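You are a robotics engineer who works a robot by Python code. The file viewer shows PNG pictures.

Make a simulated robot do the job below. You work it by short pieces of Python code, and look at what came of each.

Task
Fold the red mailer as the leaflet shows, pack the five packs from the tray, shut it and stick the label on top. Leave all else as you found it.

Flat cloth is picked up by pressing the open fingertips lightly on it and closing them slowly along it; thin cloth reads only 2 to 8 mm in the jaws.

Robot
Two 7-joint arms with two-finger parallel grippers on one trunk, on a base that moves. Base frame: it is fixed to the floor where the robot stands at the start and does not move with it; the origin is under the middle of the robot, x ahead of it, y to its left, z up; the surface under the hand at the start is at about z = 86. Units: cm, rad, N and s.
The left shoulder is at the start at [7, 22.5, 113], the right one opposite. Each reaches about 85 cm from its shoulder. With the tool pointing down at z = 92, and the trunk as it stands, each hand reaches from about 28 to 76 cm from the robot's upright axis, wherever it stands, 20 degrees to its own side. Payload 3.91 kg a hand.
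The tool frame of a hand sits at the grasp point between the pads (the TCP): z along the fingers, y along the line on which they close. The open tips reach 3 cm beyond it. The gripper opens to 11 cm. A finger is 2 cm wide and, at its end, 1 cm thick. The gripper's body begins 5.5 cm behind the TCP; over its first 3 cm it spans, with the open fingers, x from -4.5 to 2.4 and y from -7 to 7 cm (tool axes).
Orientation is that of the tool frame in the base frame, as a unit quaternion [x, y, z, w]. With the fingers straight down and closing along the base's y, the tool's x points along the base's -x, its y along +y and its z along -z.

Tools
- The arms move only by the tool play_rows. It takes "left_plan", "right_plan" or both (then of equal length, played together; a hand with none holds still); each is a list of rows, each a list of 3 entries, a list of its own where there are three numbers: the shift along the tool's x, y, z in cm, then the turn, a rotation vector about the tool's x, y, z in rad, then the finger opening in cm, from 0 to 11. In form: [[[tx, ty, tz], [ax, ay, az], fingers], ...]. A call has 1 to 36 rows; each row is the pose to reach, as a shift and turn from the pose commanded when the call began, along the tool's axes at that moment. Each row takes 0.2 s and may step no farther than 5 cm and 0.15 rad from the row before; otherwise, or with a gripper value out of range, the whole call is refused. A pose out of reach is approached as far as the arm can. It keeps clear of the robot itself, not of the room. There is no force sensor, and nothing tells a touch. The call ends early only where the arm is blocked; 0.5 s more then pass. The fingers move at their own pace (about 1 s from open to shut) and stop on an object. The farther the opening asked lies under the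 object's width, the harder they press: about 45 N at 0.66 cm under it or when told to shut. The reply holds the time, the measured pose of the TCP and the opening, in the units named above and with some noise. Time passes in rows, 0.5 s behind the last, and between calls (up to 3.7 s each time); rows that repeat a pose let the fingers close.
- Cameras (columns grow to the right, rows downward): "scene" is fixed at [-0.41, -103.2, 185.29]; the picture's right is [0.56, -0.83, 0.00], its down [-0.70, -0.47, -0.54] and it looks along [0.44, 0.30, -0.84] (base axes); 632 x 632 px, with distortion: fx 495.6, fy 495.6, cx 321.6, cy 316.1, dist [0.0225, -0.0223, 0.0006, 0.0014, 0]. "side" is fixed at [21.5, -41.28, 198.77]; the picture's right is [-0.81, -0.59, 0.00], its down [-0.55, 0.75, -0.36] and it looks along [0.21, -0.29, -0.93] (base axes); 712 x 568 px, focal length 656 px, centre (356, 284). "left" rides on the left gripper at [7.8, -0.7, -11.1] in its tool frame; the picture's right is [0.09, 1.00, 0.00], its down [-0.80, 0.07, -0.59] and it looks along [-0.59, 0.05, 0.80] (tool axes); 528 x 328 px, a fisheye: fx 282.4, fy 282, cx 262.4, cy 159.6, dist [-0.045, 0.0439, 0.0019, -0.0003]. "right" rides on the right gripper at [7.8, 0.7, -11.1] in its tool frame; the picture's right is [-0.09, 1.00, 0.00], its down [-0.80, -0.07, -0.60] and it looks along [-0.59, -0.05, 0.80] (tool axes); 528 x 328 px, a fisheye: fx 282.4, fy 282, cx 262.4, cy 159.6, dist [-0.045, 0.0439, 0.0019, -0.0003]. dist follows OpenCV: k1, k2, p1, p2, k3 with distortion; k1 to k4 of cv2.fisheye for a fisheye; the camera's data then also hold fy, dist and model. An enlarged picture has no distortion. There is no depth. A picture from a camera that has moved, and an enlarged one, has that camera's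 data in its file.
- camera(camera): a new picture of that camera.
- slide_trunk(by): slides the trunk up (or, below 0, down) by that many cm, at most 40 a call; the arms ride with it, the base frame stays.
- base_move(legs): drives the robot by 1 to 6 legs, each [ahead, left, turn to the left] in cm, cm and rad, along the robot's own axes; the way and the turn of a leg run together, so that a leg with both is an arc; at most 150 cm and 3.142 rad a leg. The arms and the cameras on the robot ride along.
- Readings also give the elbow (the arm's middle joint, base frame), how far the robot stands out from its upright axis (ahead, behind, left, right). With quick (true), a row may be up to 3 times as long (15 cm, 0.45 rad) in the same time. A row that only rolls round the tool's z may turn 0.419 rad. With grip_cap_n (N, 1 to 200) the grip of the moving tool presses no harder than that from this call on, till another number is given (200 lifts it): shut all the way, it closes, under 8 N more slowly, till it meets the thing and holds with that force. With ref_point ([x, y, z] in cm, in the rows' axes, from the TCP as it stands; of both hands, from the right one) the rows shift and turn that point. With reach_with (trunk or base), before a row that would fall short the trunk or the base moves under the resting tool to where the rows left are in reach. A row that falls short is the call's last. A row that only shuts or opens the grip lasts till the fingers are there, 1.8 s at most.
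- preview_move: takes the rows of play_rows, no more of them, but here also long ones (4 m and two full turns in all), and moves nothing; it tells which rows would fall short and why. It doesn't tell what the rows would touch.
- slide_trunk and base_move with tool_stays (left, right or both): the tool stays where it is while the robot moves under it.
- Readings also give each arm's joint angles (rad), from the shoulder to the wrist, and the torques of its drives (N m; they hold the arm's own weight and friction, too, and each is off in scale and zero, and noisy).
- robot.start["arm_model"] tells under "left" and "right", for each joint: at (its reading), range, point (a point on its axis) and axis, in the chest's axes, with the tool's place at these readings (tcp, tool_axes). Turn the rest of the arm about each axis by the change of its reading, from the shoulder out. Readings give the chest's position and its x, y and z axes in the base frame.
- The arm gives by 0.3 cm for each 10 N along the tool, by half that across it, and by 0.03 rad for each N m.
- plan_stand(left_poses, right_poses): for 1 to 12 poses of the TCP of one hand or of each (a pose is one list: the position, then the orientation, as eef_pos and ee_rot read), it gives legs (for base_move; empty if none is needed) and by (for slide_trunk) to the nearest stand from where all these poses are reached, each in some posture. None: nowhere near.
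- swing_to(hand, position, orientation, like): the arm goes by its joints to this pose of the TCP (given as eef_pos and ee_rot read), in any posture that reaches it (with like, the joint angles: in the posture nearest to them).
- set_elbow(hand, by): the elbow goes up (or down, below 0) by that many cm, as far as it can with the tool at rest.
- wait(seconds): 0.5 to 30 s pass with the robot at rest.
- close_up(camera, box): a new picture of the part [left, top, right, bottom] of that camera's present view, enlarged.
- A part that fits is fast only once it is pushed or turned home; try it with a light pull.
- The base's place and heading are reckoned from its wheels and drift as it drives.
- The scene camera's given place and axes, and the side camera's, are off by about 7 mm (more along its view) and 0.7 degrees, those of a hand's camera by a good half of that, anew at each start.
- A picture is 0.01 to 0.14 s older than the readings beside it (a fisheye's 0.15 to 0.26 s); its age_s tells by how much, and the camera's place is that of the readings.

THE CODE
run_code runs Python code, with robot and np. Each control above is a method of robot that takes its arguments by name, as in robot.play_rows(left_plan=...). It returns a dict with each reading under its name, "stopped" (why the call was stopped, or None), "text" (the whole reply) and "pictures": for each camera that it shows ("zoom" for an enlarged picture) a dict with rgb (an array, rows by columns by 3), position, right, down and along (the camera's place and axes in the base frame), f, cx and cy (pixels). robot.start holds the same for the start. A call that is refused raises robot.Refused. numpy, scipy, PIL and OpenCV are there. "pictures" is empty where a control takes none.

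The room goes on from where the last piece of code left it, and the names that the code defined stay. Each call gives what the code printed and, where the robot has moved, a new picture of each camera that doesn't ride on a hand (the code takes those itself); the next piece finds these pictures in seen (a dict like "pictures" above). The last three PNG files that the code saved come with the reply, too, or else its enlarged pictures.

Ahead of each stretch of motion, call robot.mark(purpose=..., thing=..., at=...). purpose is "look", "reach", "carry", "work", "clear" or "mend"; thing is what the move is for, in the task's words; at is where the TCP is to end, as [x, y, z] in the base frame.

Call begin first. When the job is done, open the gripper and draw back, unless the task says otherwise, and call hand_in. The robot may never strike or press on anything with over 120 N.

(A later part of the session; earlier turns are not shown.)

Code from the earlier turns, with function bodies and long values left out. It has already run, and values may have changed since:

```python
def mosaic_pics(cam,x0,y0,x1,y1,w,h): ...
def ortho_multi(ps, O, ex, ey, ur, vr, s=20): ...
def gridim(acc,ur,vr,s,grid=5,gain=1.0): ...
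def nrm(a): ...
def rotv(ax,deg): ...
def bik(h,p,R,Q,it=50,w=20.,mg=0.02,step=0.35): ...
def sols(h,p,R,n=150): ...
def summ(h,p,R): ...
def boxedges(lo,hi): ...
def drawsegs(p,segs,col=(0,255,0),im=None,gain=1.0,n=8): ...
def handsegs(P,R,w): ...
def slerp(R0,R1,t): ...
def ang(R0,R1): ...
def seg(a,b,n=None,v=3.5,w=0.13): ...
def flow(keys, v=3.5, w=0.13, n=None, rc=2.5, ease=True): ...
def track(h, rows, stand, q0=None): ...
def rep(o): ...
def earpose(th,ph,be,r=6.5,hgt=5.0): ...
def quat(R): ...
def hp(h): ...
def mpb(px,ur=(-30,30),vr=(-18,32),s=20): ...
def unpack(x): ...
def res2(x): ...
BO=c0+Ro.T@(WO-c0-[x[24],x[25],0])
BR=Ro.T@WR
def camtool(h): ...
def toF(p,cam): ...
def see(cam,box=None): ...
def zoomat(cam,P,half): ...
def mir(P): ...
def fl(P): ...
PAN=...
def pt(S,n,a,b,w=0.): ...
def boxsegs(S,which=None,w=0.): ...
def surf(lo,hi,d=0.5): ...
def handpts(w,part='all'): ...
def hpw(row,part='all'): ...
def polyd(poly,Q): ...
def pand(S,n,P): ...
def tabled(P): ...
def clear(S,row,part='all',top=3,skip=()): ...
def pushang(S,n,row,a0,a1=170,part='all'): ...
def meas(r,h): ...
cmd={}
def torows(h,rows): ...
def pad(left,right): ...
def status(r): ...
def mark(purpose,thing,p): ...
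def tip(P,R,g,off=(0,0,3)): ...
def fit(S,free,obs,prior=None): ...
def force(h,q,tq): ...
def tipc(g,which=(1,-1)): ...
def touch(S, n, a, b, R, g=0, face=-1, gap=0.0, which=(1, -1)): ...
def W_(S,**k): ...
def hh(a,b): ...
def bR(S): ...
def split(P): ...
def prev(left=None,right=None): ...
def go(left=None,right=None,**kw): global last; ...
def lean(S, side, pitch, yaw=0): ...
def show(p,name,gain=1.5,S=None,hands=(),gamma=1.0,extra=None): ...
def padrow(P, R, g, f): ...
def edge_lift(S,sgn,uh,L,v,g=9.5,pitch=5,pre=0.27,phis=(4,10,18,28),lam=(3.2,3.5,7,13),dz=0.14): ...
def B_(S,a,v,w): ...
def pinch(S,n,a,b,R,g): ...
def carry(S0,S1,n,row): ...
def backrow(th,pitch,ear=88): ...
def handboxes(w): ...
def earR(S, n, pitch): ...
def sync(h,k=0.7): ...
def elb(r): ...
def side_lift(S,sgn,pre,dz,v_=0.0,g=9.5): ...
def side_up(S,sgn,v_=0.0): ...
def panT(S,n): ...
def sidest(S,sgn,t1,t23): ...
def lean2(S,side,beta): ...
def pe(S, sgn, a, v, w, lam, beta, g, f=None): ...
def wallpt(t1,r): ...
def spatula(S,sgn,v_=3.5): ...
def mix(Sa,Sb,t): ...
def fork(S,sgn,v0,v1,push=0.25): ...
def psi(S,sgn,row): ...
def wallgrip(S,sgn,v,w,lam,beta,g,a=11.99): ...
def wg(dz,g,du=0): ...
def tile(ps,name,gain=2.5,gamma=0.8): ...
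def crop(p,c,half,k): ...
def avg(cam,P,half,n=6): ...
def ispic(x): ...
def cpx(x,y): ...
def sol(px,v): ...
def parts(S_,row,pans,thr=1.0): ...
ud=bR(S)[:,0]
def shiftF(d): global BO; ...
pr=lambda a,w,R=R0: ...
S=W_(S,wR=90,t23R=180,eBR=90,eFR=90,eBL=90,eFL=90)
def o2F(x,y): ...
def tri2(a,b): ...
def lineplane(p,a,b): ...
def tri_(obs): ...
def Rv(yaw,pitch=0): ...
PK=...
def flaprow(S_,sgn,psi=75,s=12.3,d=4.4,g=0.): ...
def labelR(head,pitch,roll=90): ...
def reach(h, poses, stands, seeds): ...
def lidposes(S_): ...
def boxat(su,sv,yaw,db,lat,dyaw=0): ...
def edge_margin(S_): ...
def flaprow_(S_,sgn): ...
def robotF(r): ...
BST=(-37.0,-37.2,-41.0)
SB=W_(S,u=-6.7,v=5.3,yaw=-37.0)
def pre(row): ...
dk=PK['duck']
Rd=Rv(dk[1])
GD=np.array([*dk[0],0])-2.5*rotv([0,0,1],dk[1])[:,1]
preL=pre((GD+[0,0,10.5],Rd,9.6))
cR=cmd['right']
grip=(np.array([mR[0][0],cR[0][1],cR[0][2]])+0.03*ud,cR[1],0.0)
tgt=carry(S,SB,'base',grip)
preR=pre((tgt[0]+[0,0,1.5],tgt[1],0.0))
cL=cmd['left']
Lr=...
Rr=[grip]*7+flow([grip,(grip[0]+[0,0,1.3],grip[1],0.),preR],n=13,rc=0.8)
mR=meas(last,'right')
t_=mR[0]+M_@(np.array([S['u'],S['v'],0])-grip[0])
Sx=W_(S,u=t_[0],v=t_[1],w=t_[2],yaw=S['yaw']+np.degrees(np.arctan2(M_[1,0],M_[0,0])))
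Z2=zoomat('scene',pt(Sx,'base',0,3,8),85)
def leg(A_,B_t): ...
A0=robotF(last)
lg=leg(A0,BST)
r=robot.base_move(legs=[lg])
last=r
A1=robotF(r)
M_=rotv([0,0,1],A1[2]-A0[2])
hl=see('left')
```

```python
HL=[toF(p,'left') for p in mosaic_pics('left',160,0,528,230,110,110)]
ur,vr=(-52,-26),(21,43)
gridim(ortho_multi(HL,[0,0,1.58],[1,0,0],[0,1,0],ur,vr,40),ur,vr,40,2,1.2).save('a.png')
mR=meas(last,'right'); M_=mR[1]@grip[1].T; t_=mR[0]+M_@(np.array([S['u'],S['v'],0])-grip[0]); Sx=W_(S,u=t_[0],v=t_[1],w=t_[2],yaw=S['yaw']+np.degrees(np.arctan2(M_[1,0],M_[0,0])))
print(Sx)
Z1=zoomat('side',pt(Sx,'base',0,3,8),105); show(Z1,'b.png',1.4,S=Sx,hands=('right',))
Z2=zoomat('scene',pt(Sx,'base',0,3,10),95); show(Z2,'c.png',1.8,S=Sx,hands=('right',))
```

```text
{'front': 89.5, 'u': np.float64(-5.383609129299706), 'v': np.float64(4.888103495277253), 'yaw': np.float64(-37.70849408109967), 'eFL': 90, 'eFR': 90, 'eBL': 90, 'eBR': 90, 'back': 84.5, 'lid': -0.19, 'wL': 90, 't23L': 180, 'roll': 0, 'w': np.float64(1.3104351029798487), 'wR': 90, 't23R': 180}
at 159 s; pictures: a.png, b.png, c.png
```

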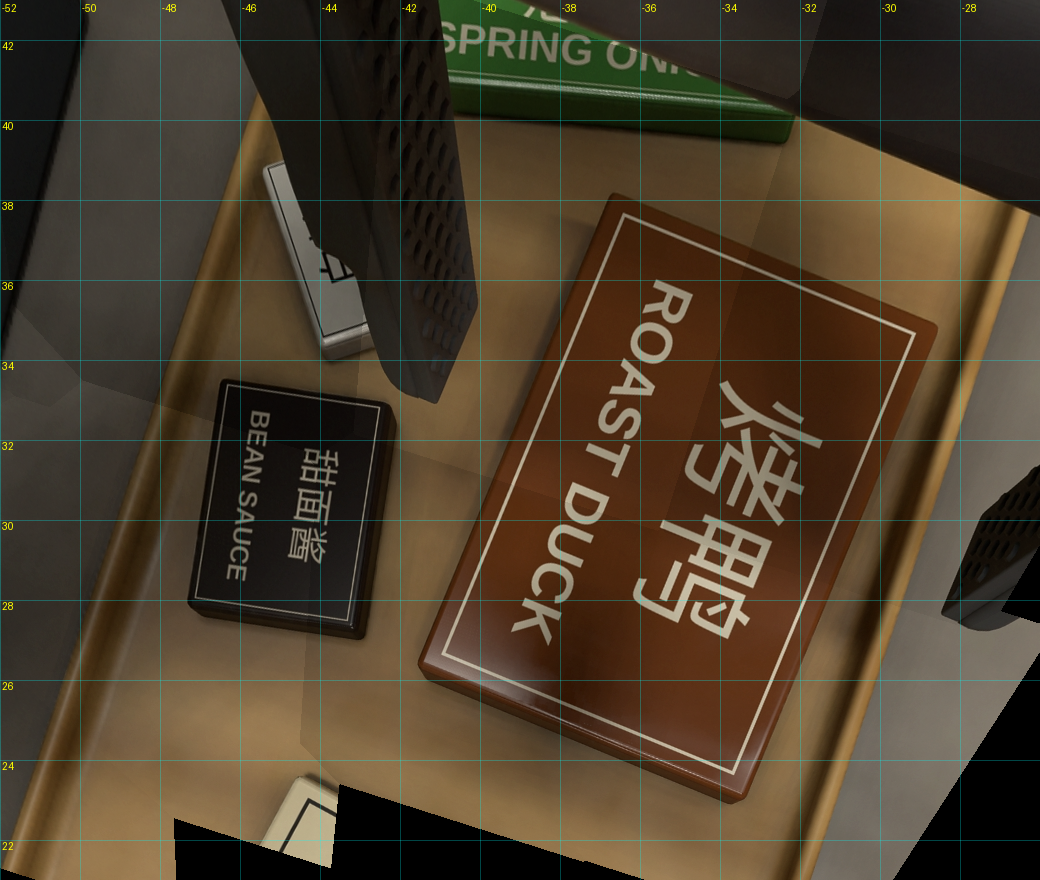

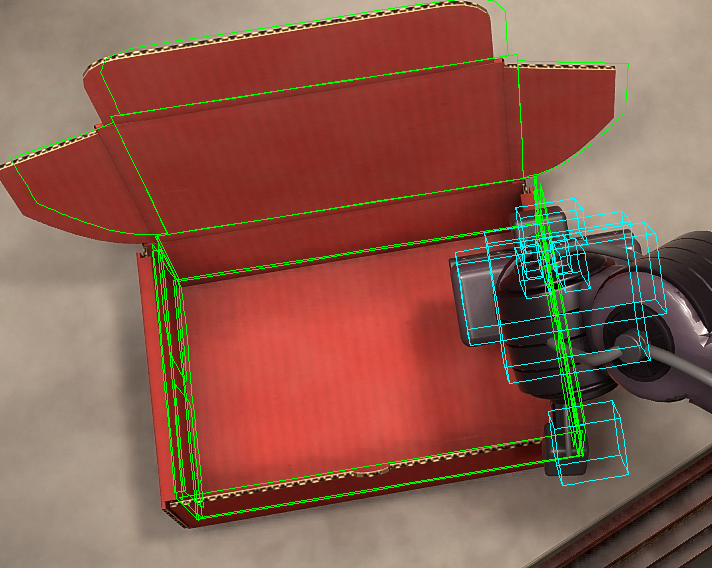

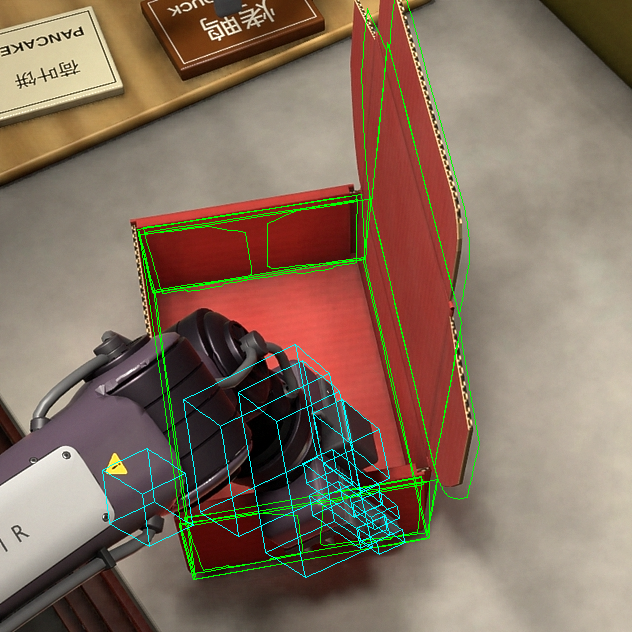

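```python
def rereg(d,dyaw,c):
    # F_new = c + Rz(dyaw)(F_old - c) + d
    global BO,BR
    M_=rotv([0,0,1],dyaw); c=np.array(c,float); t=c-M_@c+np.array(d,float)
    BR=BR@M_.T; BO=BO-BR@t
    for h in cmd: cmd[h]=(M_@cmd[h][0]+t,M_@cmd[h][1],cmd[h][2])
rereg([-1.0,0.15,0],0.4,[-30,24,0])
for h in cmd:
    m=meas(last,h); cmd[h]=(cmd[h][0]+[0.3*0.9,0.05,-0.1],cmd[h][1],cmd[h][2])
status(last)
mR=meas(last,'right'); M_=mR[1]@grip[1].T; t_=mR[0]+M_@(np.array([S['u'],S['v'],0])-grip[0]); SA=dict(S)
S=W_(S,u=round(t_[0],2),v=round(t_[1],2),w=0,yaw=round(S['yaw']+np.degrees(np.arctan2(M_[1,0],M_[0,0])),2)); print(S)
ud,vd=bR(S)[:,0],bR(S)[:,1]
cR=cmd['right']; dn=lambda d,g: (cR[0]+[0,0,-d],cR[1],g)
FR0=flaprow(W_(S,fR=0,lid=0),1,psi=70); WAITR=(B_(S,26.5,0,25),FR0[1],3.0)
Rr=[dn(0.6,0),dn(1.1,0),dn(1.35,0),dn(1.4,0),dn(1.4,2.4),dn(1.4,2.4),dn(1.35,2.4),dn(1.2,2.4)]
Rr+=flow([dn(1.2,2.4),(cR[0]+[0,0,6.5]-1.0*vd,cR[1],2.4),(B_(S,17,0.5,17),slerp(cR[1],WAITR[1],0.35),3),WAITR],n=14,rc=2.5)
GDrow=(GD+[0,0,3.55],Rd,9.6)
Lr=flow([cmd['left'],(GD+[0,0,7.0],Rd,9.6),(GD+[0,0,5.3],Rd,9.6)],n=6,rc=1.0); Lr=[cmd['left']]*(len(Rr)-len(Lr))+Lr
for b_ in Rr[7:]: print(np.round(b_[0],1),clear(S,b_,top=2))
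prev(Lr,Rr)
```

```text
left at [-36.53  28.65  10.34] err [ 0.07  0.17 -0.06] rot [ 0.1 -0.  -0.4] g 9.6 q [1.06, 0.98, -1.43, 1.14, -1.18, -0.13, 2.01] tq [14.8, 4.4, 6.6, 0.5, 0.1, 0.0, -0.1]
  right at [5.62 0.98 5.55] err [ 0.06 -0.15 -0.09] rot [-0.1  0.  -0.3] g 0.9 q [0.75, 0.4, -1.27, 1.26, -0.58, -0.84, 1.68] tq [13.4, -1.8, 6.0, 4.6, 0.9, -0.0, 0.1]
{'front': 89.5, 'u': np.float64(-6.25), 'v': np.float64(5.21), 'yaw': np.float64(-37.31), 'eFL': 90, 'eFR': 90, 'eBL': 90, 'eBR': 90, 'back': 84.5, 'lid': -0.19, 'wL': 90, 't23L': 180, 'roll': 0, 'w': 0, 'wR': 90, 't23R': 180}
[5.6 1.1 4.4] [('wR', 0.62), ('sR', 0.77)]
[5.3 0.8 7.3] [('wR', 0.62), ('sR', 0.76)]
[ 5.1  0.5 10.4] [('wR', 0.66), ('sR', 0.79)]
[ 5.3 -0.3 12.7] [('sR', 2.25), ('iR', 2.36)]
[ 5.9 -1.5 13.9] [('sR', 3.44), ('iR', 3.57)]
[ 6.6 -2.8 15.2] [('sR', 4.72), ('fR', 4.82)]
[ 7.3 -4.2 16.5] [('fR', 5.39), ('sR', 6.28)]
[ 8.2 -5.3 17.7] [('fR', 5.79), ('sR', 7.97)]
[ 9.3 -6.1 18.9] [('fR', 6.16), ('sR', 9.76)]
[10.3 -7.  20. ] [('fR', 6.7), ('lid', 10.97)]
[11.3 -7.9 21.2] [('fR', 7.37), ('lid', 11.88)]
[12.3 -8.7 22.2] [('fR', 8.11), ('lid', 12.79)]
[13.2 -9.5 23.2] [('fR', 8.91), ('lid', 13.7)]
[ 14.1 -10.2  24.2] [('fR', 9.76), ('lid', 14.58)]
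[ 14.8 -10.9  25. ] [('fR', 10.64), ('lid', 15.41)]
26 rows: every row is in reach
at 159 s; pictures: scene, side
```

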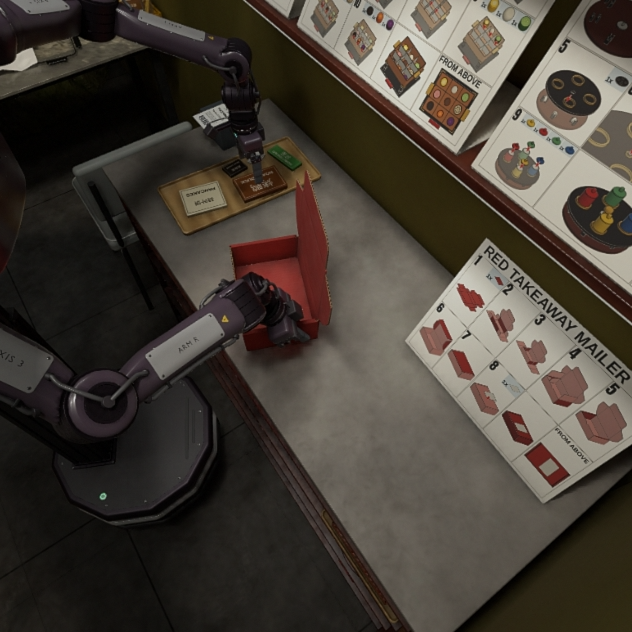

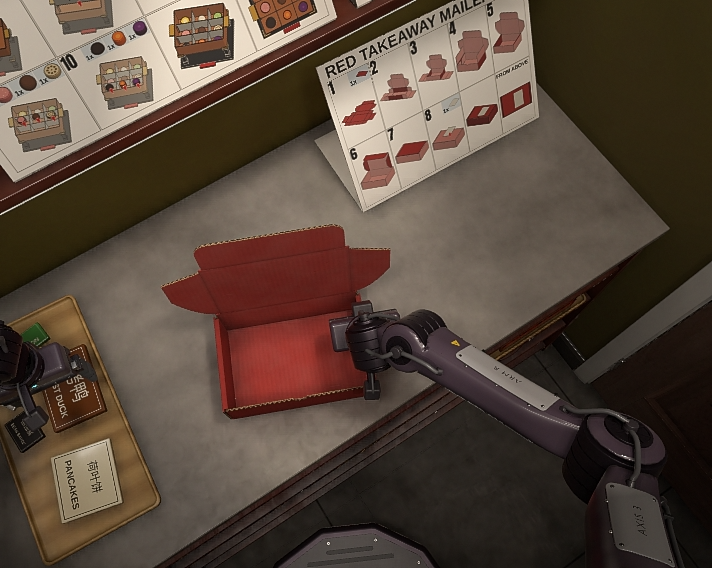

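```python
mark('carry','folded mailer: set it down by the tray',Rr[3][0])
go(None,Rr[:7])
mark('reach','roast duck pack',Lr[-1][0])
n_=len(Rr)-7; Lr=flow([cmd['left'],(GD+[0,0,7.0],Rd,9.6),(GD+[0,0,5.3],Rd,9.6)],n=n_,rc=1.0)
go(Lr,Rr[7:])
def fing(h,wz=None):
    m=meas(last,h); ex=[]
    for f in (-1,1):
        c=[m[0]+m[1]@np.array([x,f*(m[2]/2+y),3]) for x,y in ((1,0),(-1,0),(-1,1),(1,1),(1,0))]
        if wz is not None: c=[np.array([p[0],p[1],wz]) for p in c]
        ex+=[(c[i],c[i+1]) for i in range(4)]
    return ex
hl=see('left',[120,20,400,240]); show(hl,'a.png',1.2,extra=fing('left',1.3))
Z1=zoomat('side',pt(S,'base',0,3,8),105); show(Z1,'b.png',1.4,S=S)
```

```text
t 160.7 stopped None
  left at [-36.58  28.75  10.21] err [ 0.03  0.26 -0.19] rot [-0.  -0.1 -0.3] g 9.6 q [1.06, 0.98, -1.43, 1.13, -1.18, -0.13, 2.01] tq [15.2, 4.4, 7.1, 0.9, 0.0, -0.1, -0.0]
  right at [5.44 1.   4.26] err [-0.12 -0.13 -0.03] rot [-0.3 -0.  -0.2] g 2.39 q [0.75, 0.38, -1.3, 1.22, -0.54, -0.81, 1.66] tq [12.5, -0.9, 5.7, 4.3, 0.9, -0.1, 0.0]
t 165.7 stopped None
  left at [-37.01  28.81   5.17] err [-0.03  0.33 -0.13] rot [-0.  -0.1 -0.3] g 9.6 q [0.98, 0.89, -1.46, 0.98, -1.07, -0.1, 1.94] tq [15.7, 5.0, 6.1, 0.6, 0.0, -0.1, -0.0]
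  right at [ 14.61 -10.86  25.07] err [-0.22 -0.01  0.07] rot [-0.1  0.3 -0.1] g 2.99 q [1.35, 0.75, -1.43, 1.28, -1.45, 0.21, 0.47] tq [14.2, 0.6, 6.9, 1.2, 0.2, 0.2, 0.0]
at 166 s; pictures: scene, side, a.png, b.png
```

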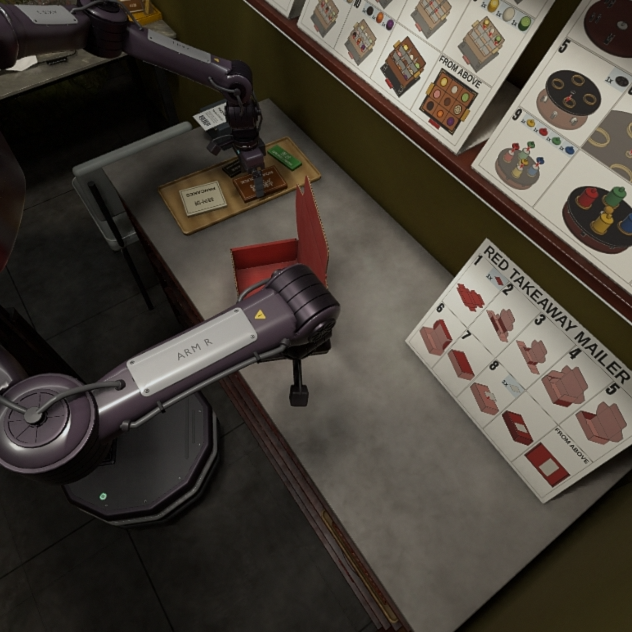

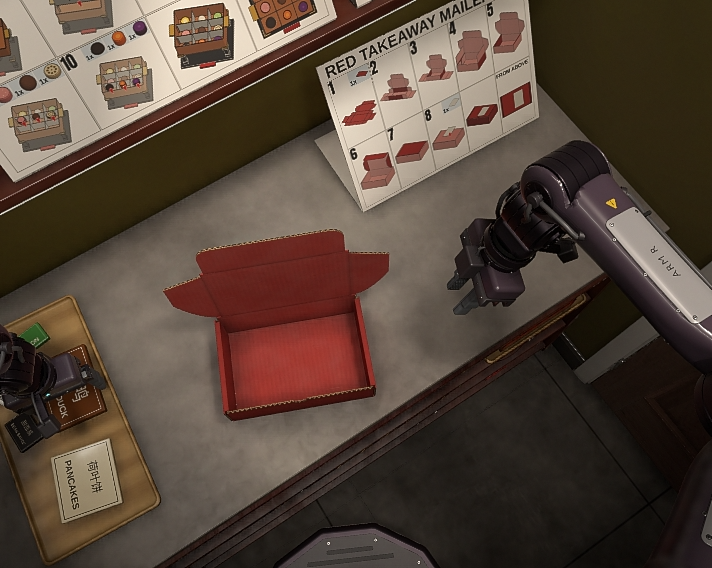

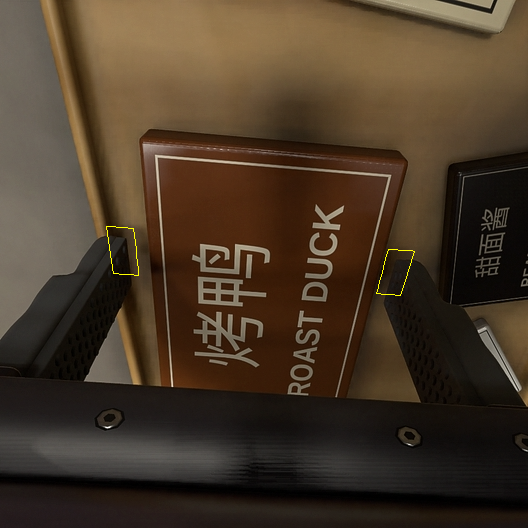

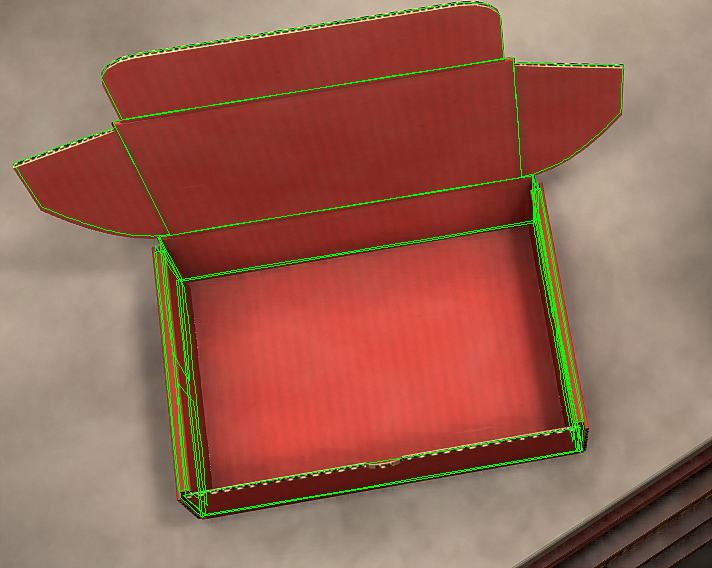

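```python
sync('left',1.0)
ex_=rotv([0,0,1],dk[1])[:,0]; g0=cmd['left'][0]*[1,1,0]-0.17*ex_
rows=[(g0+[0,0,w],Rd,9.55) for w in (4.7,3.9,3.5)]+[(g0+[0,0,3.5],Rd,0.0)]
mark('reach','roast duck pack',rows[-1][0])
go(rows,None,grip_cap_n=20)
hl=see('left'); show(hl,'a.png',1.0)
```

```text
t 167.8 stopped None
  left at [-37.08  28.81   3.48] err [ 0.09 -0.06 -0.02] rot [-0.4 -0.1 -0.4] g 8.93 q [0.96, 0.85, -1.46, 0.9, -1.04, -0.08, 1.91] tq [17.0, 4.9, 5.9, 0.1, -0.1, 0.0, -0.0]
  right at [ 14.62 -10.87  25.05] err [-0.21 -0.02  0.05] rot [-0.1  0.3 -0.1] g 2.99 q [1.35, 0.75, -1.43, 1.28, -1.45, 0.21, 0.47] tq [14.6, 0.5, 7.1, 1.1, 0.1, 0.3, 0.1]
at 168 s; pictures: scene, side, a.png
```

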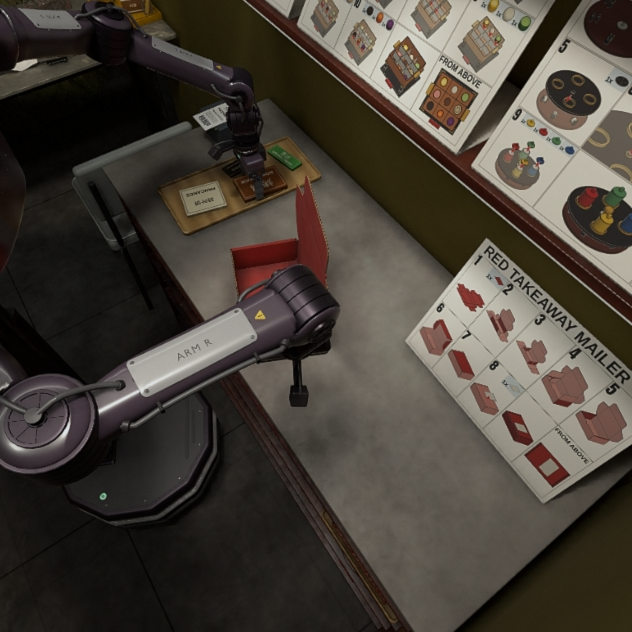

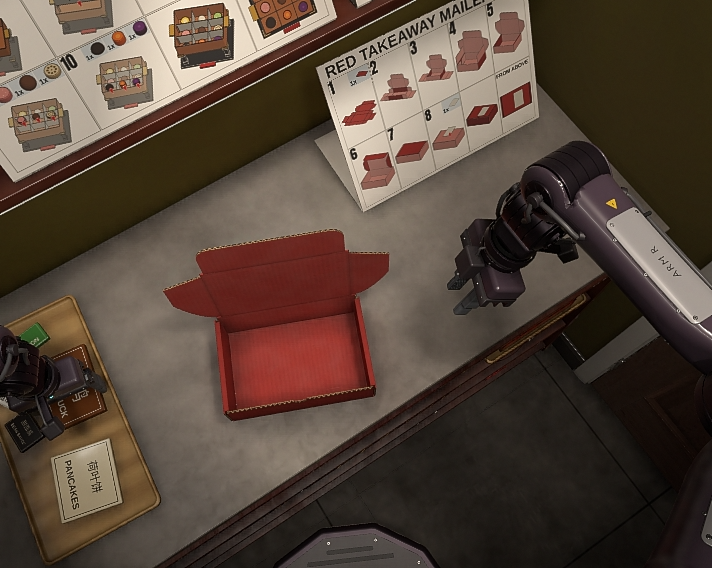

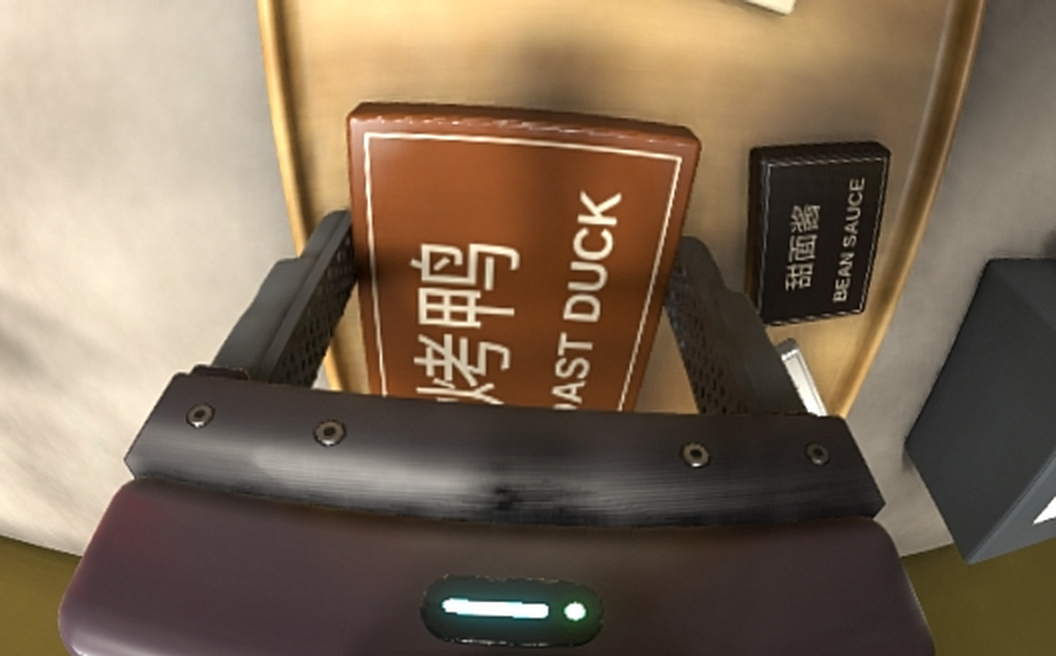

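```python
RB=lean(S,0,0)
def carry_in(u,v,w,R=None,hi=13.2,via=-3.8,n=None):
    R=RB if R is None else R; c=cmd['left']; g=c[2]
    k=[c,(c[0]+[0,0,3.5],c[1],g),(B_(S,-23,via,hi),slerp(c[1],R,0.6),g),(B_(S,min(u,-3)-5,min(v,via+1),hi+0.3),R,g),(B_(S,u,v,hi-0.8),R,g),(B_(S,u,v,w+1.0),R,g)]
    return flow(k,v=3.6,n=n,rc=2.0)+[(B_(S,u,v,w+0.35),R,g),(B_(S,u,v,w),R,g)]
def packpts(row,sz,off,zb):
    P=surf((-sz[1]/2,-sz[0]/2,0),(sz[1]/2,sz[0]/2,sz[2]),0.4); P=P*[1,1,-1]+[-off,0,zb]
    return row[0]+P@row[1].T
def chk(rows,sz=None,off=0,zb=3.3,skip=('base',)):
    o=[]
    for r_ in rows:
        c_=clear(S,r_,top=1,skip=skip+('x',))[0]
        d=min(pand(S,n,packpts(r_,sz,off,zb)) for n in PAN if n not in skip) if sz else 0
        o.append((c_[0],c_[1],round(float(d),1),hh(r_,cmd['right'])))
    print(o)
rows=carry_in(-4.0,-2.0,3.33); chk(rows,(8.9,12.8,1.45),2.23); prev(rows)
mark('carry','roast duck pack into the mailer',rows[-1][0])
go(rows,None)
hl=see('left'); show(hl,'a.png',1.0,S=S)
```

```text
[('table', 3.06, 21.0, 57.5), ('table', 4.78, 19.0, 56.0), ('table', 5.78, 16.4, 53.4), ('table', 6.87, 13.4, 50.6), ('table', 8.0, 10.3, 47.7), ('table', 9.16, 7.3, 44.7), ('fL', 9.65, 4.9, 41.7), ('wL', 7.09, 3.5, 38.4), ('sL', 4.29, 2.7, 34.9), ('sL', 3.04, 2.7, 31.6), ('sL', 3.17, 2.8, 28.3), ('iL', 4.68, 2.4, 25.2), ('front', 5.16, 2.1, 22.8), ('front', 4.91, 1.7, 22.6), ('table', 3.95, 1.6, 22.9), ('table', 1.56, 1.3, 22.7), ('table', 0.91, 1.3, 22.7), ('table', 0.56, 1.2, 22.7)]
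18 rows: every row is in reach
t 172.6 stopped None
  left at [-10.86   5.78   3.26] err [-0.21 -0.26 -0.07] rot [ 0.1  0.1 -0.1] g 8.93 q [1.05, 0.29, -1.64, 1.06, -1.12, -0.32, 2.35] tq [18.3, -1.2, 6.8, 2.6, 0.1, 0.0, -0.0]
  right at [ 14.77 -10.92  24.93] err [-0.06 -0.07 -0.07] rot [ 0.   0.4 -0.1] g 2.99 q [1.35, 0.76, -1.42, 1.29, -1.45, 0.21, 0.47] tq [14.7, 0.3, 7.0, 0.7, 0.1, 0.3, 0.0]
at 173 s; pictures: scene, side, a.png
```

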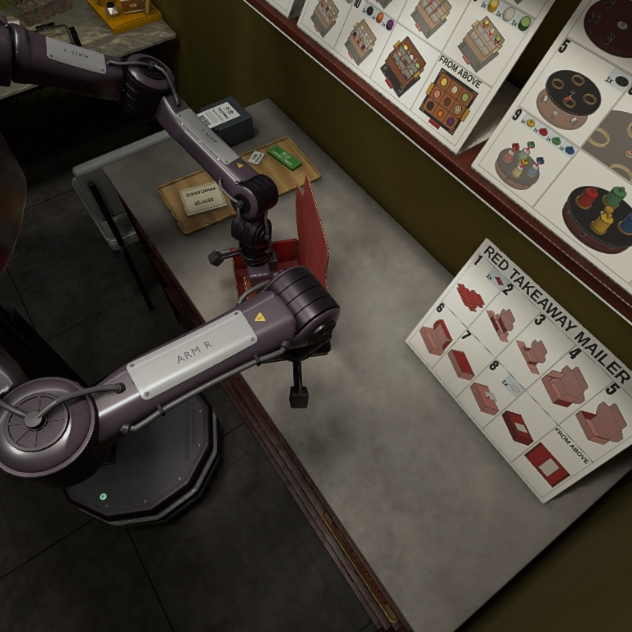

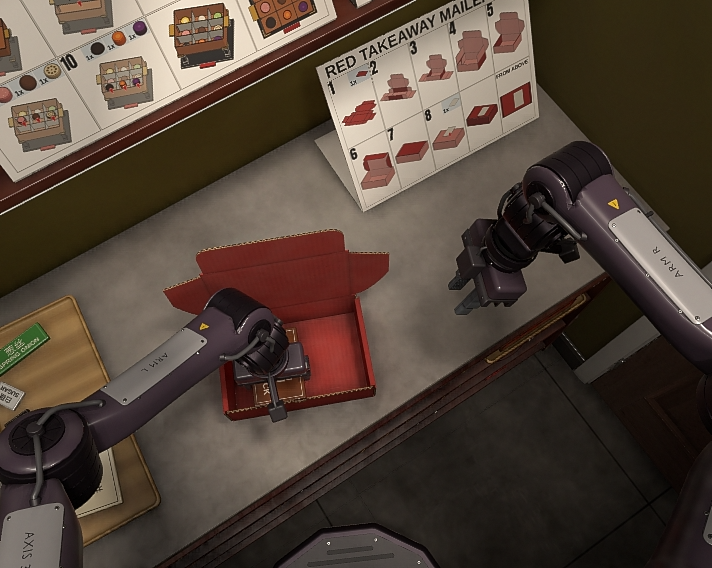

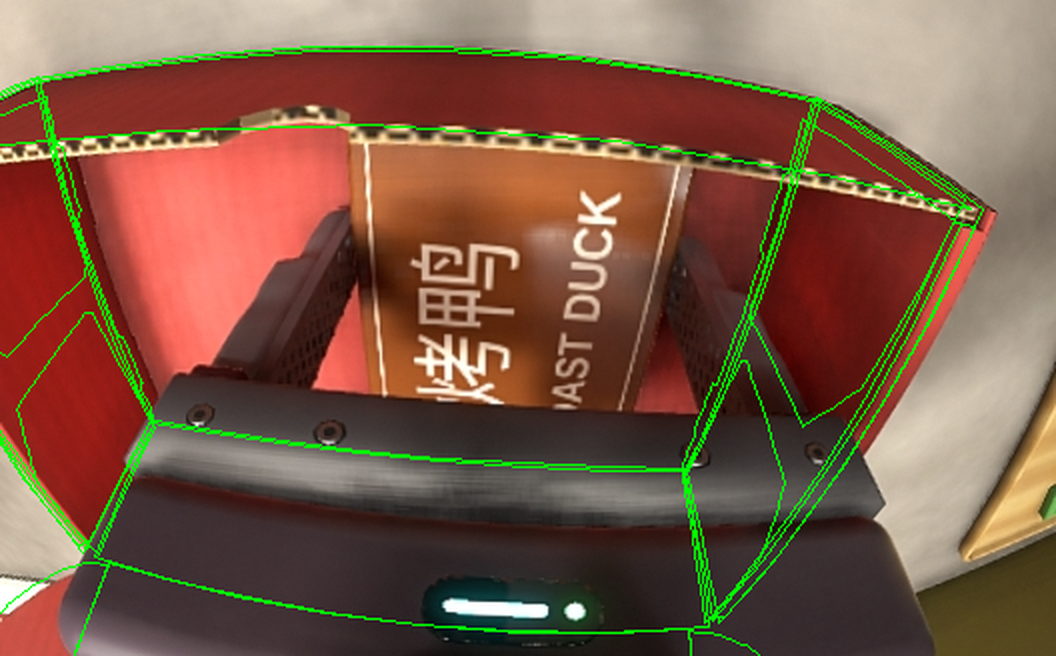

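```python
PKoff=np.array([-0.2,0.08,0])
def leave_to(name,gopen,gpre,R=None,off=(0,0),wstop=4.9,hi=12.3,dw=0.15,P=None):
    c=cmd['left']; p=c[0]-[0,0,dw]; pk=PK[name]; R=Rv(pk[1]) if R is None else R
    P=np.array([*pk[0],0])+PKoff+np.array([*off,0]) if P is None else P
    pb=bR(S).T@(p-[S['u'],S['v'],0])
    rel=[(p,c[1],c[2]),(p,c[1],gopen)]
    k=[(p,c[1],gopen),(p*[1,1,0]+[0,0,hi-0.8],c[1],gopen),(B_(S,min(pb[0],-3)-5,min(pb[1],-2.5),hi+0.3),c[1],gopen),(B_(S,-22,-4,hi),slerp(c[1],R,0.4),gpre),(P+[0,0,wstop+2.5],R,gpre),(P+[0,0,wstop],R,gpre)]
    return rel,flow(k,v=3.6,rc=2.0)
rel,rows=leave_to('pan',9.8,10.7); chk(rows)
mark('clear','roast duck pack',rel[-1][0]); go(rel,None)
mark('reach','pancakes pack',rows[-1][0]); go(rows,None)
hl=see('left',[120,20,400,240]); show(hl,'a.png',1.0,extra=fing('left',1.0))
```

```text
[('iL', 1.16, 0.0, 22.8), ('iL', 1.22, 0.0, 22.5), ('iL', 1.49, 0.0, 22.4), ('sL', 1.66, 0.0, 24.4), ('sL', 2.94, 0.0, 27.4), ('iL', 4.51, 0.0, 30.6), ('sL', 2.24, 0.0, 33.7), ('sL', 2.12, 0.0, 37.0), ('wL', 4.05, 0.0, 40.0), ('wL', 6.39, 0.0, 42.9), ('table', 7.64, 0.0, 45.7), ('table', 6.83, 0.0, 48.4), ('table', 6.02, 0.0, 51.1), ('table', 5.29, 0.0, 53.7), ('table', 4.19, 0.0, 55.6), ('table', 2.13, 0.0, 56.2)]
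t 173.5 stopped None
  left at [-10.81   5.79   3.02] err [-0.17 -0.25 -0.16] rot [ 0.   0.1 -0.1] g 9.76 q [1.05, 0.28, -1.65, 1.04, -1.12, -0.32, 2.34] tq [17.6, -1.0, 6.2, 2.8, 0.0, -0.2, 0.0]
  right at [ 14.8  -10.92  24.9 ] err [-0.03 -0.07 -0.1 ] rot [-0.1  0.4 -0. ] g 2.99 q [1.35, 0.76, -1.42, 1.29, -1.45, 0.21, 0.47] tq [14.7, 0.2, 7.1, 1.1, 0.1, 0.3, 0.1]
t 177.7 stopped None
  left at [-44.19  16.86   4.82] err [-0.09  0.12 -0.08] rot [-0.1 -0.1 -0.3] g 10.47 q [0.87, 1.27, -1.6, 1.62, -0.87, -0.22, 2.06] tq [9.9, 5.9, 6.3, 1.3, -0.1, -0.1, -0.0]
  right at [ 14.72 -11.    24.93] err [-0.11 -0.15 -0.07] rot [-0.   0.3 -0.2] g 2.99 q [1.36, 0.75, -1.42, 1.28, -1.46, 0.21, 0.47] tq [14.5, 0.0, 7.1, 0.6, 0.1, 0.3, 0.0]
at 178 s; pictures: scene, side, a.png
```

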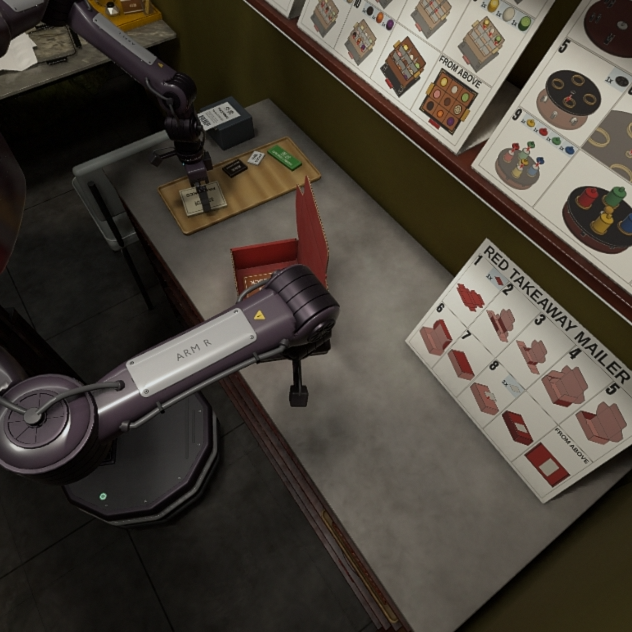

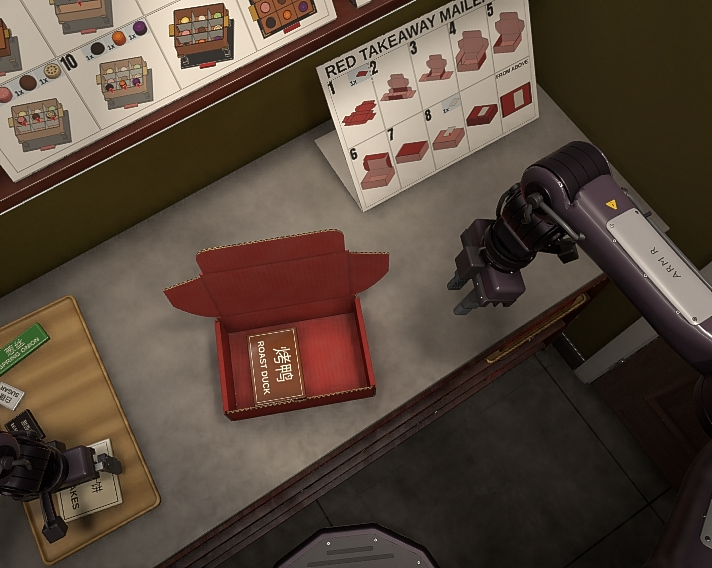

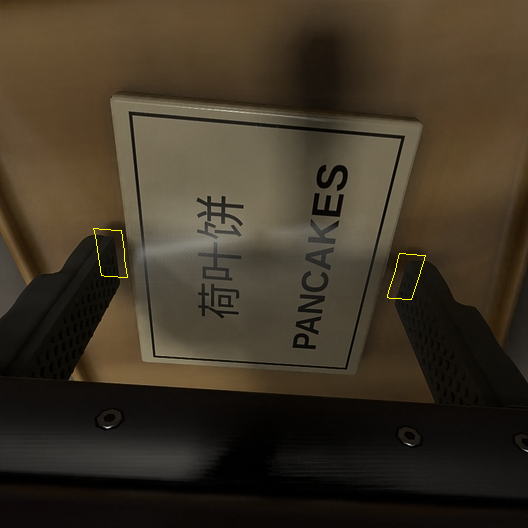

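```python
def grasp(name,shift,wg=3.42,cap=20,fw=0.):
    c=cmd['left']; ex_=c[1][:,1]*-1; g0=c[0]*[1,1,0]+shift*ex_-fw*c[1][:,0]*[1,1,0]; w0=c[0][2]
    rows=[(g0+[0,0,w],c[1],c[2]) for w in (w0-0.35,wg+0.4,wg)]+[(g0+[0,0,wg],c[1],0.0)]
    mark('reach',name,rows[-1][0]); go(rows,None,grip_cap_n=cap)
grasp('pancakes pack',0.33)
hl=see('left'); show(hl,'a.png',1.0)
```

```text
t 183.5 stopped None
  left at [-43.54  16.47   4.14] err [ 0.27 -0.12  0.72] rot [ 0.9  0.9 -0.5] g 8.66 q [0.86, 1.23, -1.6, 1.6, -0.87, -0.26, 2.08] tq [5.3, 5.7, 2.3, -0.5, 0.2, 0.1, 0.0]
  right at [ 14.79 -11.03  25.14] err [-0.03 -0.18  0.14] rot [-0.   0.3 -0.2] g 2.99 q [1.36, 0.75, -1.43, 1.28, -1.46, 0.21, 0.47] tq [14.7, 0.3, 7.1, 0.8, 0.1, 0.3, 0.0]
at 184 s; pictures: scene, side, a.png
```

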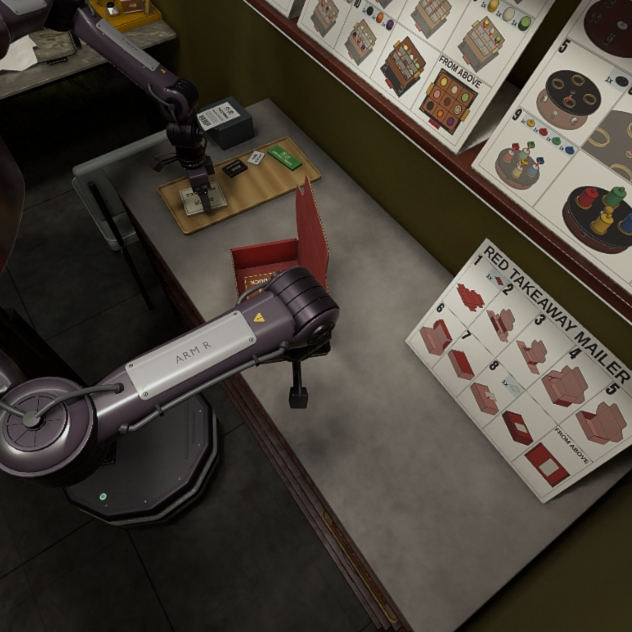

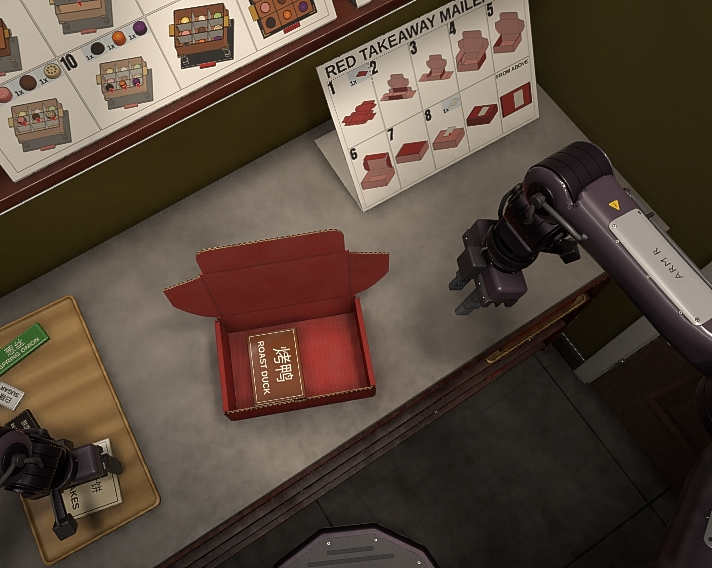

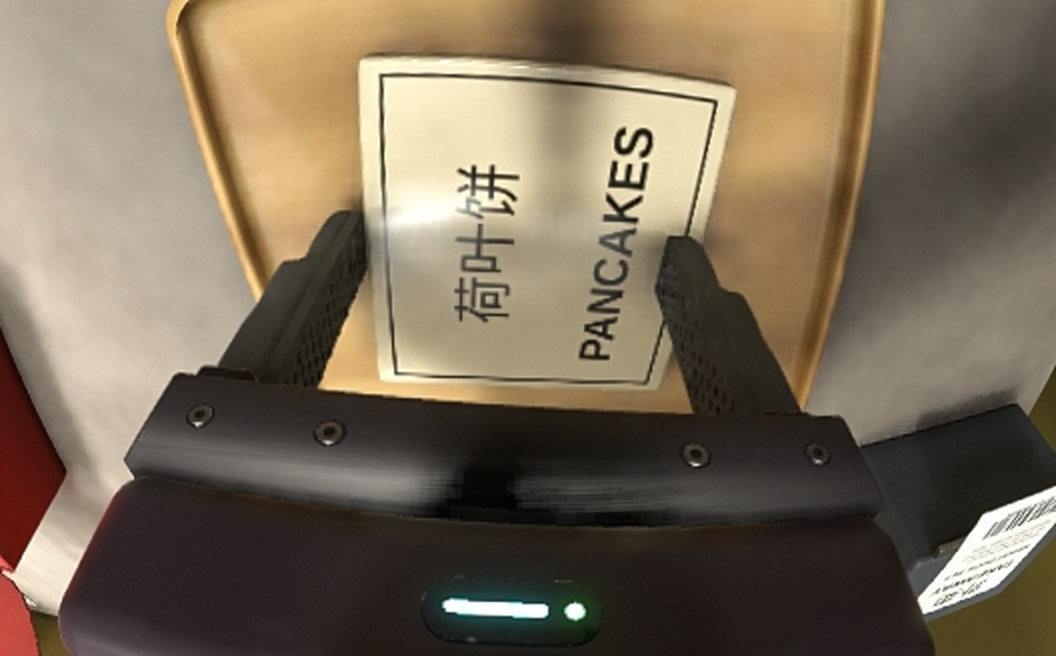

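```python
HL=[toF(p,'left') for p in mosaic_pics('left',140,0,400,220,110,110)]
def handortho(ps,w,half=(7.5,7.5),s=50,name='a.png',gain=1.0,h='left'):
    m=meas(last,h); ex=nrm(-m[1][:,1]*[1,1,0]); ey=np.cross([0,0,1.],ex); O=m[0]+m[1]@[0,0,3.]; O=O*[1,1,0]+[0,0,w]
    ur,vr=(-half[0],half[0]),(-half[1],half[1]); im=gridim(ortho_multi(ps,O,ex,ey,ur,vr,s),ur,vr,s,1,gain); im.save(name)
    return lambda x,y: O+ex*(ur[0]+x/s)+ey*(vr[1]-y/s)
px2F=handortho(HL,1.14,s=60)
print(meas(last,'left'))
```

```text
(array([-43.53860921,  16.46809291,   4.14445492]), array([[-0.47518289, -0.87974988, -0.01553598],
       [-0.87986746,  0.47498041,  0.01506214],
       [-0.00587163,  0.02082687, -0.99976586]]), 8.66)
at 187 s; pictures: a.png
```

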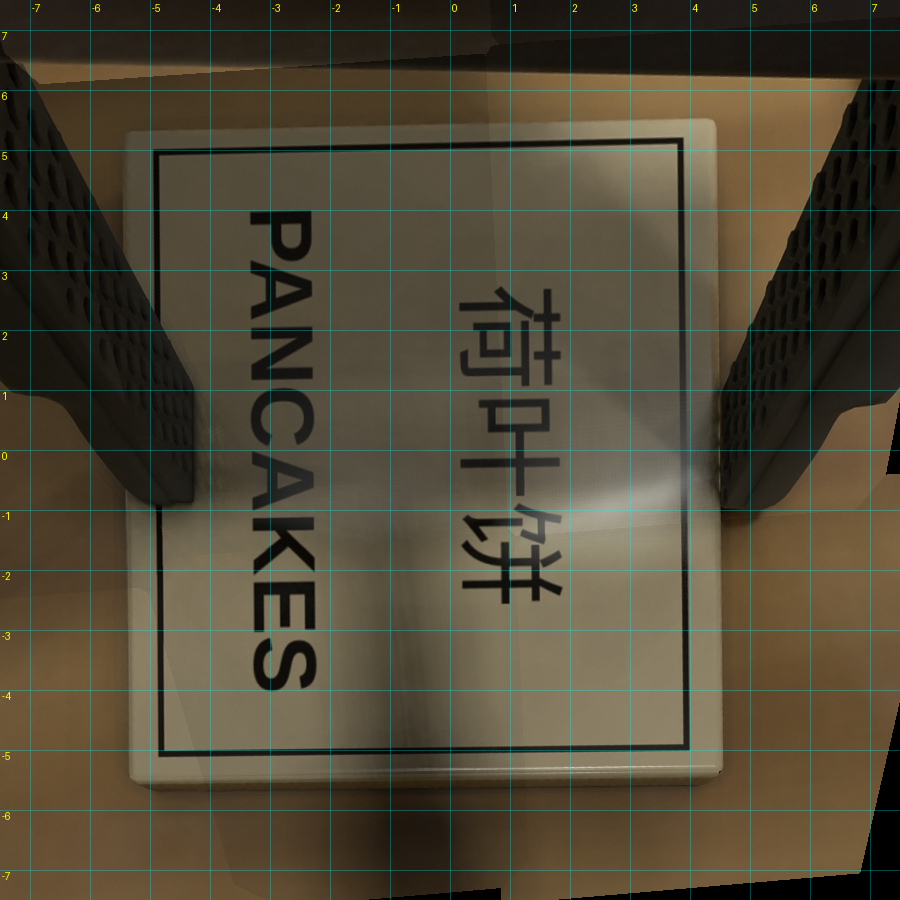

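```python
m=meas(last,'left'); ex_=nrm(-m[1][:,1]*[1,1,0]); tipc_=(m[0]+m[1]@[0,0,3.])*[1,1,0]
g0=tipc_-0.57*ex_-np.array([-0.07,0.08,0]); Rp_=rotv([0,0,1],0.8)@cmd['left'][1]; c=cmd['left']
rows=[(c[0]*[1,1,0]+[0,0,4.3],c[1],11),(g0+[0,0,4.6],Rp_,11),(g0+[0,0,4.6],Rp_,11),(g0+[0,0,4.5],Rp_,11)]
mark('mend','pancakes pack',rows[-1][0]); go(rows,None)
HL=[toF(p,'left') for p in mosaic_pics('left',140,0,400,220,110,110)]; px2F=handortho(HL,1.14,s=60)
```

```text
t 188.4 stopped None
  left at [-44.15  16.78   4.55] err [-0.14  0.08  0.05] rot [ 0.1 -0.1 -0.3] g 10.95 q [0.86, 1.26, -1.59, 1.61, -0.87, -0.23, 2.08] tq [9.1, 6.9, 6.3, 1.8, 0.1, -0.1, -0.0]
  right at [ 14.63 -10.89  25.01] err [-0.19 -0.04  0.01] rot [-0.   0.3 -0.2] g 2.99 q [1.36, 0.75, -1.42, 1.28, -1.46, 0.21, 0.47] tq [14.4, 0.8, 7.0, 1.2, 0.1, 0.2, 0.1]
at 188 s; pictures: scene, side, a.png
```

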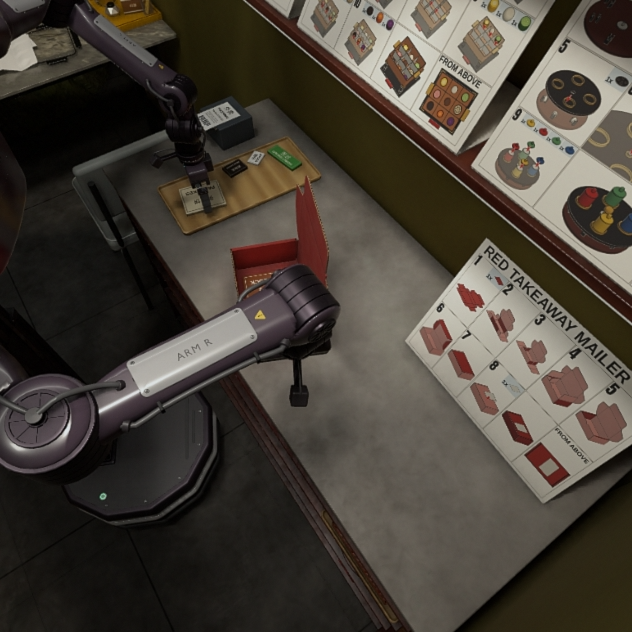

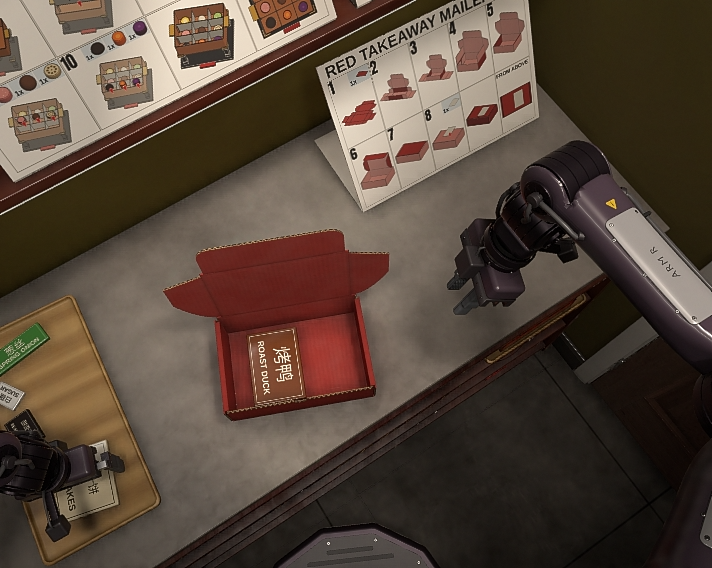

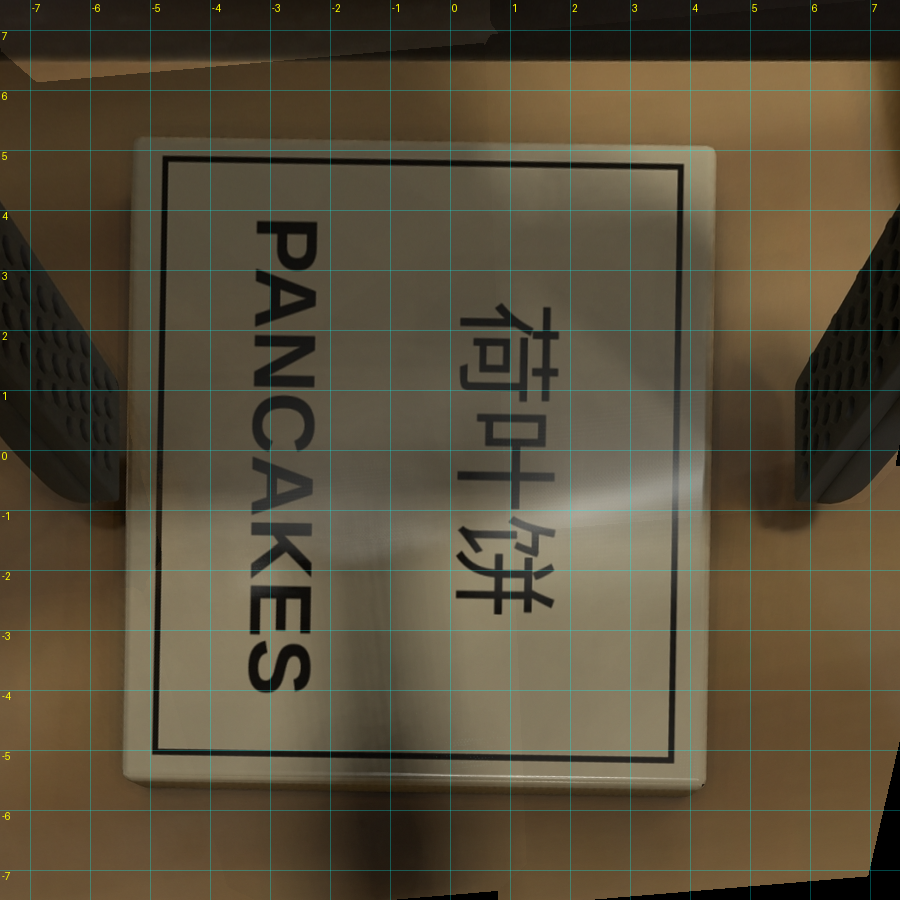

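```python
c=cmd['left']; ex_=-c[1][:,1]; g0=c[0]*[1,1,0]-0.68*ex_; Rp_=rotv([0,0,1],-0.9)@c[1]
rows=[(g0+[0,0,w],Rp_,11) for w in (4.5,4.3,3.8,3.42)]
mark('reach','pancakes pack',rows[-1][0]); go(rows,None)
if meas(last,'left')[0][2]<3.65: go([(rows[-1][0],Rp_,0.0)],None,grip_cap_n=20)
hl=see('left'); show(hl,'a.png',1.0)
```

```text
t 189.6 stopped None
  left at [-44.8   17.04   3.57] err [-0.18  0.02  0.15] rot [-0.2 -0.1 -0.5] g 10.95 q [0.89, 1.25, -1.66, 1.57, -0.83, -0.2, 2.05] tq [9.8, 6.4, 6.4, 1.0, 0.0, 0.1, -0.0]
  right at [ 14.66 -10.93  25.01] err [-0.17 -0.08  0.01] rot [-0.   0.3 -0.2] g 2.99 q [1.36, 0.75, -1.42, 1.28, -1.46, 0.21, 0.47] tq [14.3, 0.4, 7.0, 1.0, 0.1, 0.3, 0.1]
t 190.9 stopped None
  left at [-44.78  17.     3.61] err [-0.16 -0.01  0.19] rot [-0.2  0.  -0.2] g 9.93 q [0.89, 1.25, -1.66, 1.57, -0.83, -0.2, 2.05] tq [8.8, 5.9, 5.7, 2.0, 0.3, 0.2, 0.0]
  right at [ 14.64 -10.94  25.  ] err [-0.19 -0.09  0.  ] rot [-0.   0.3 -0.2] g 2.99 q [1.36, 0.75, -1.42, 1.28, -1.46, 0.21, 0.47] tq [14.6, -0.1, 7.0, 0.6, 0.1, 0.3, 0.1]
at 191 s; pictures: scene, side, a.png
```

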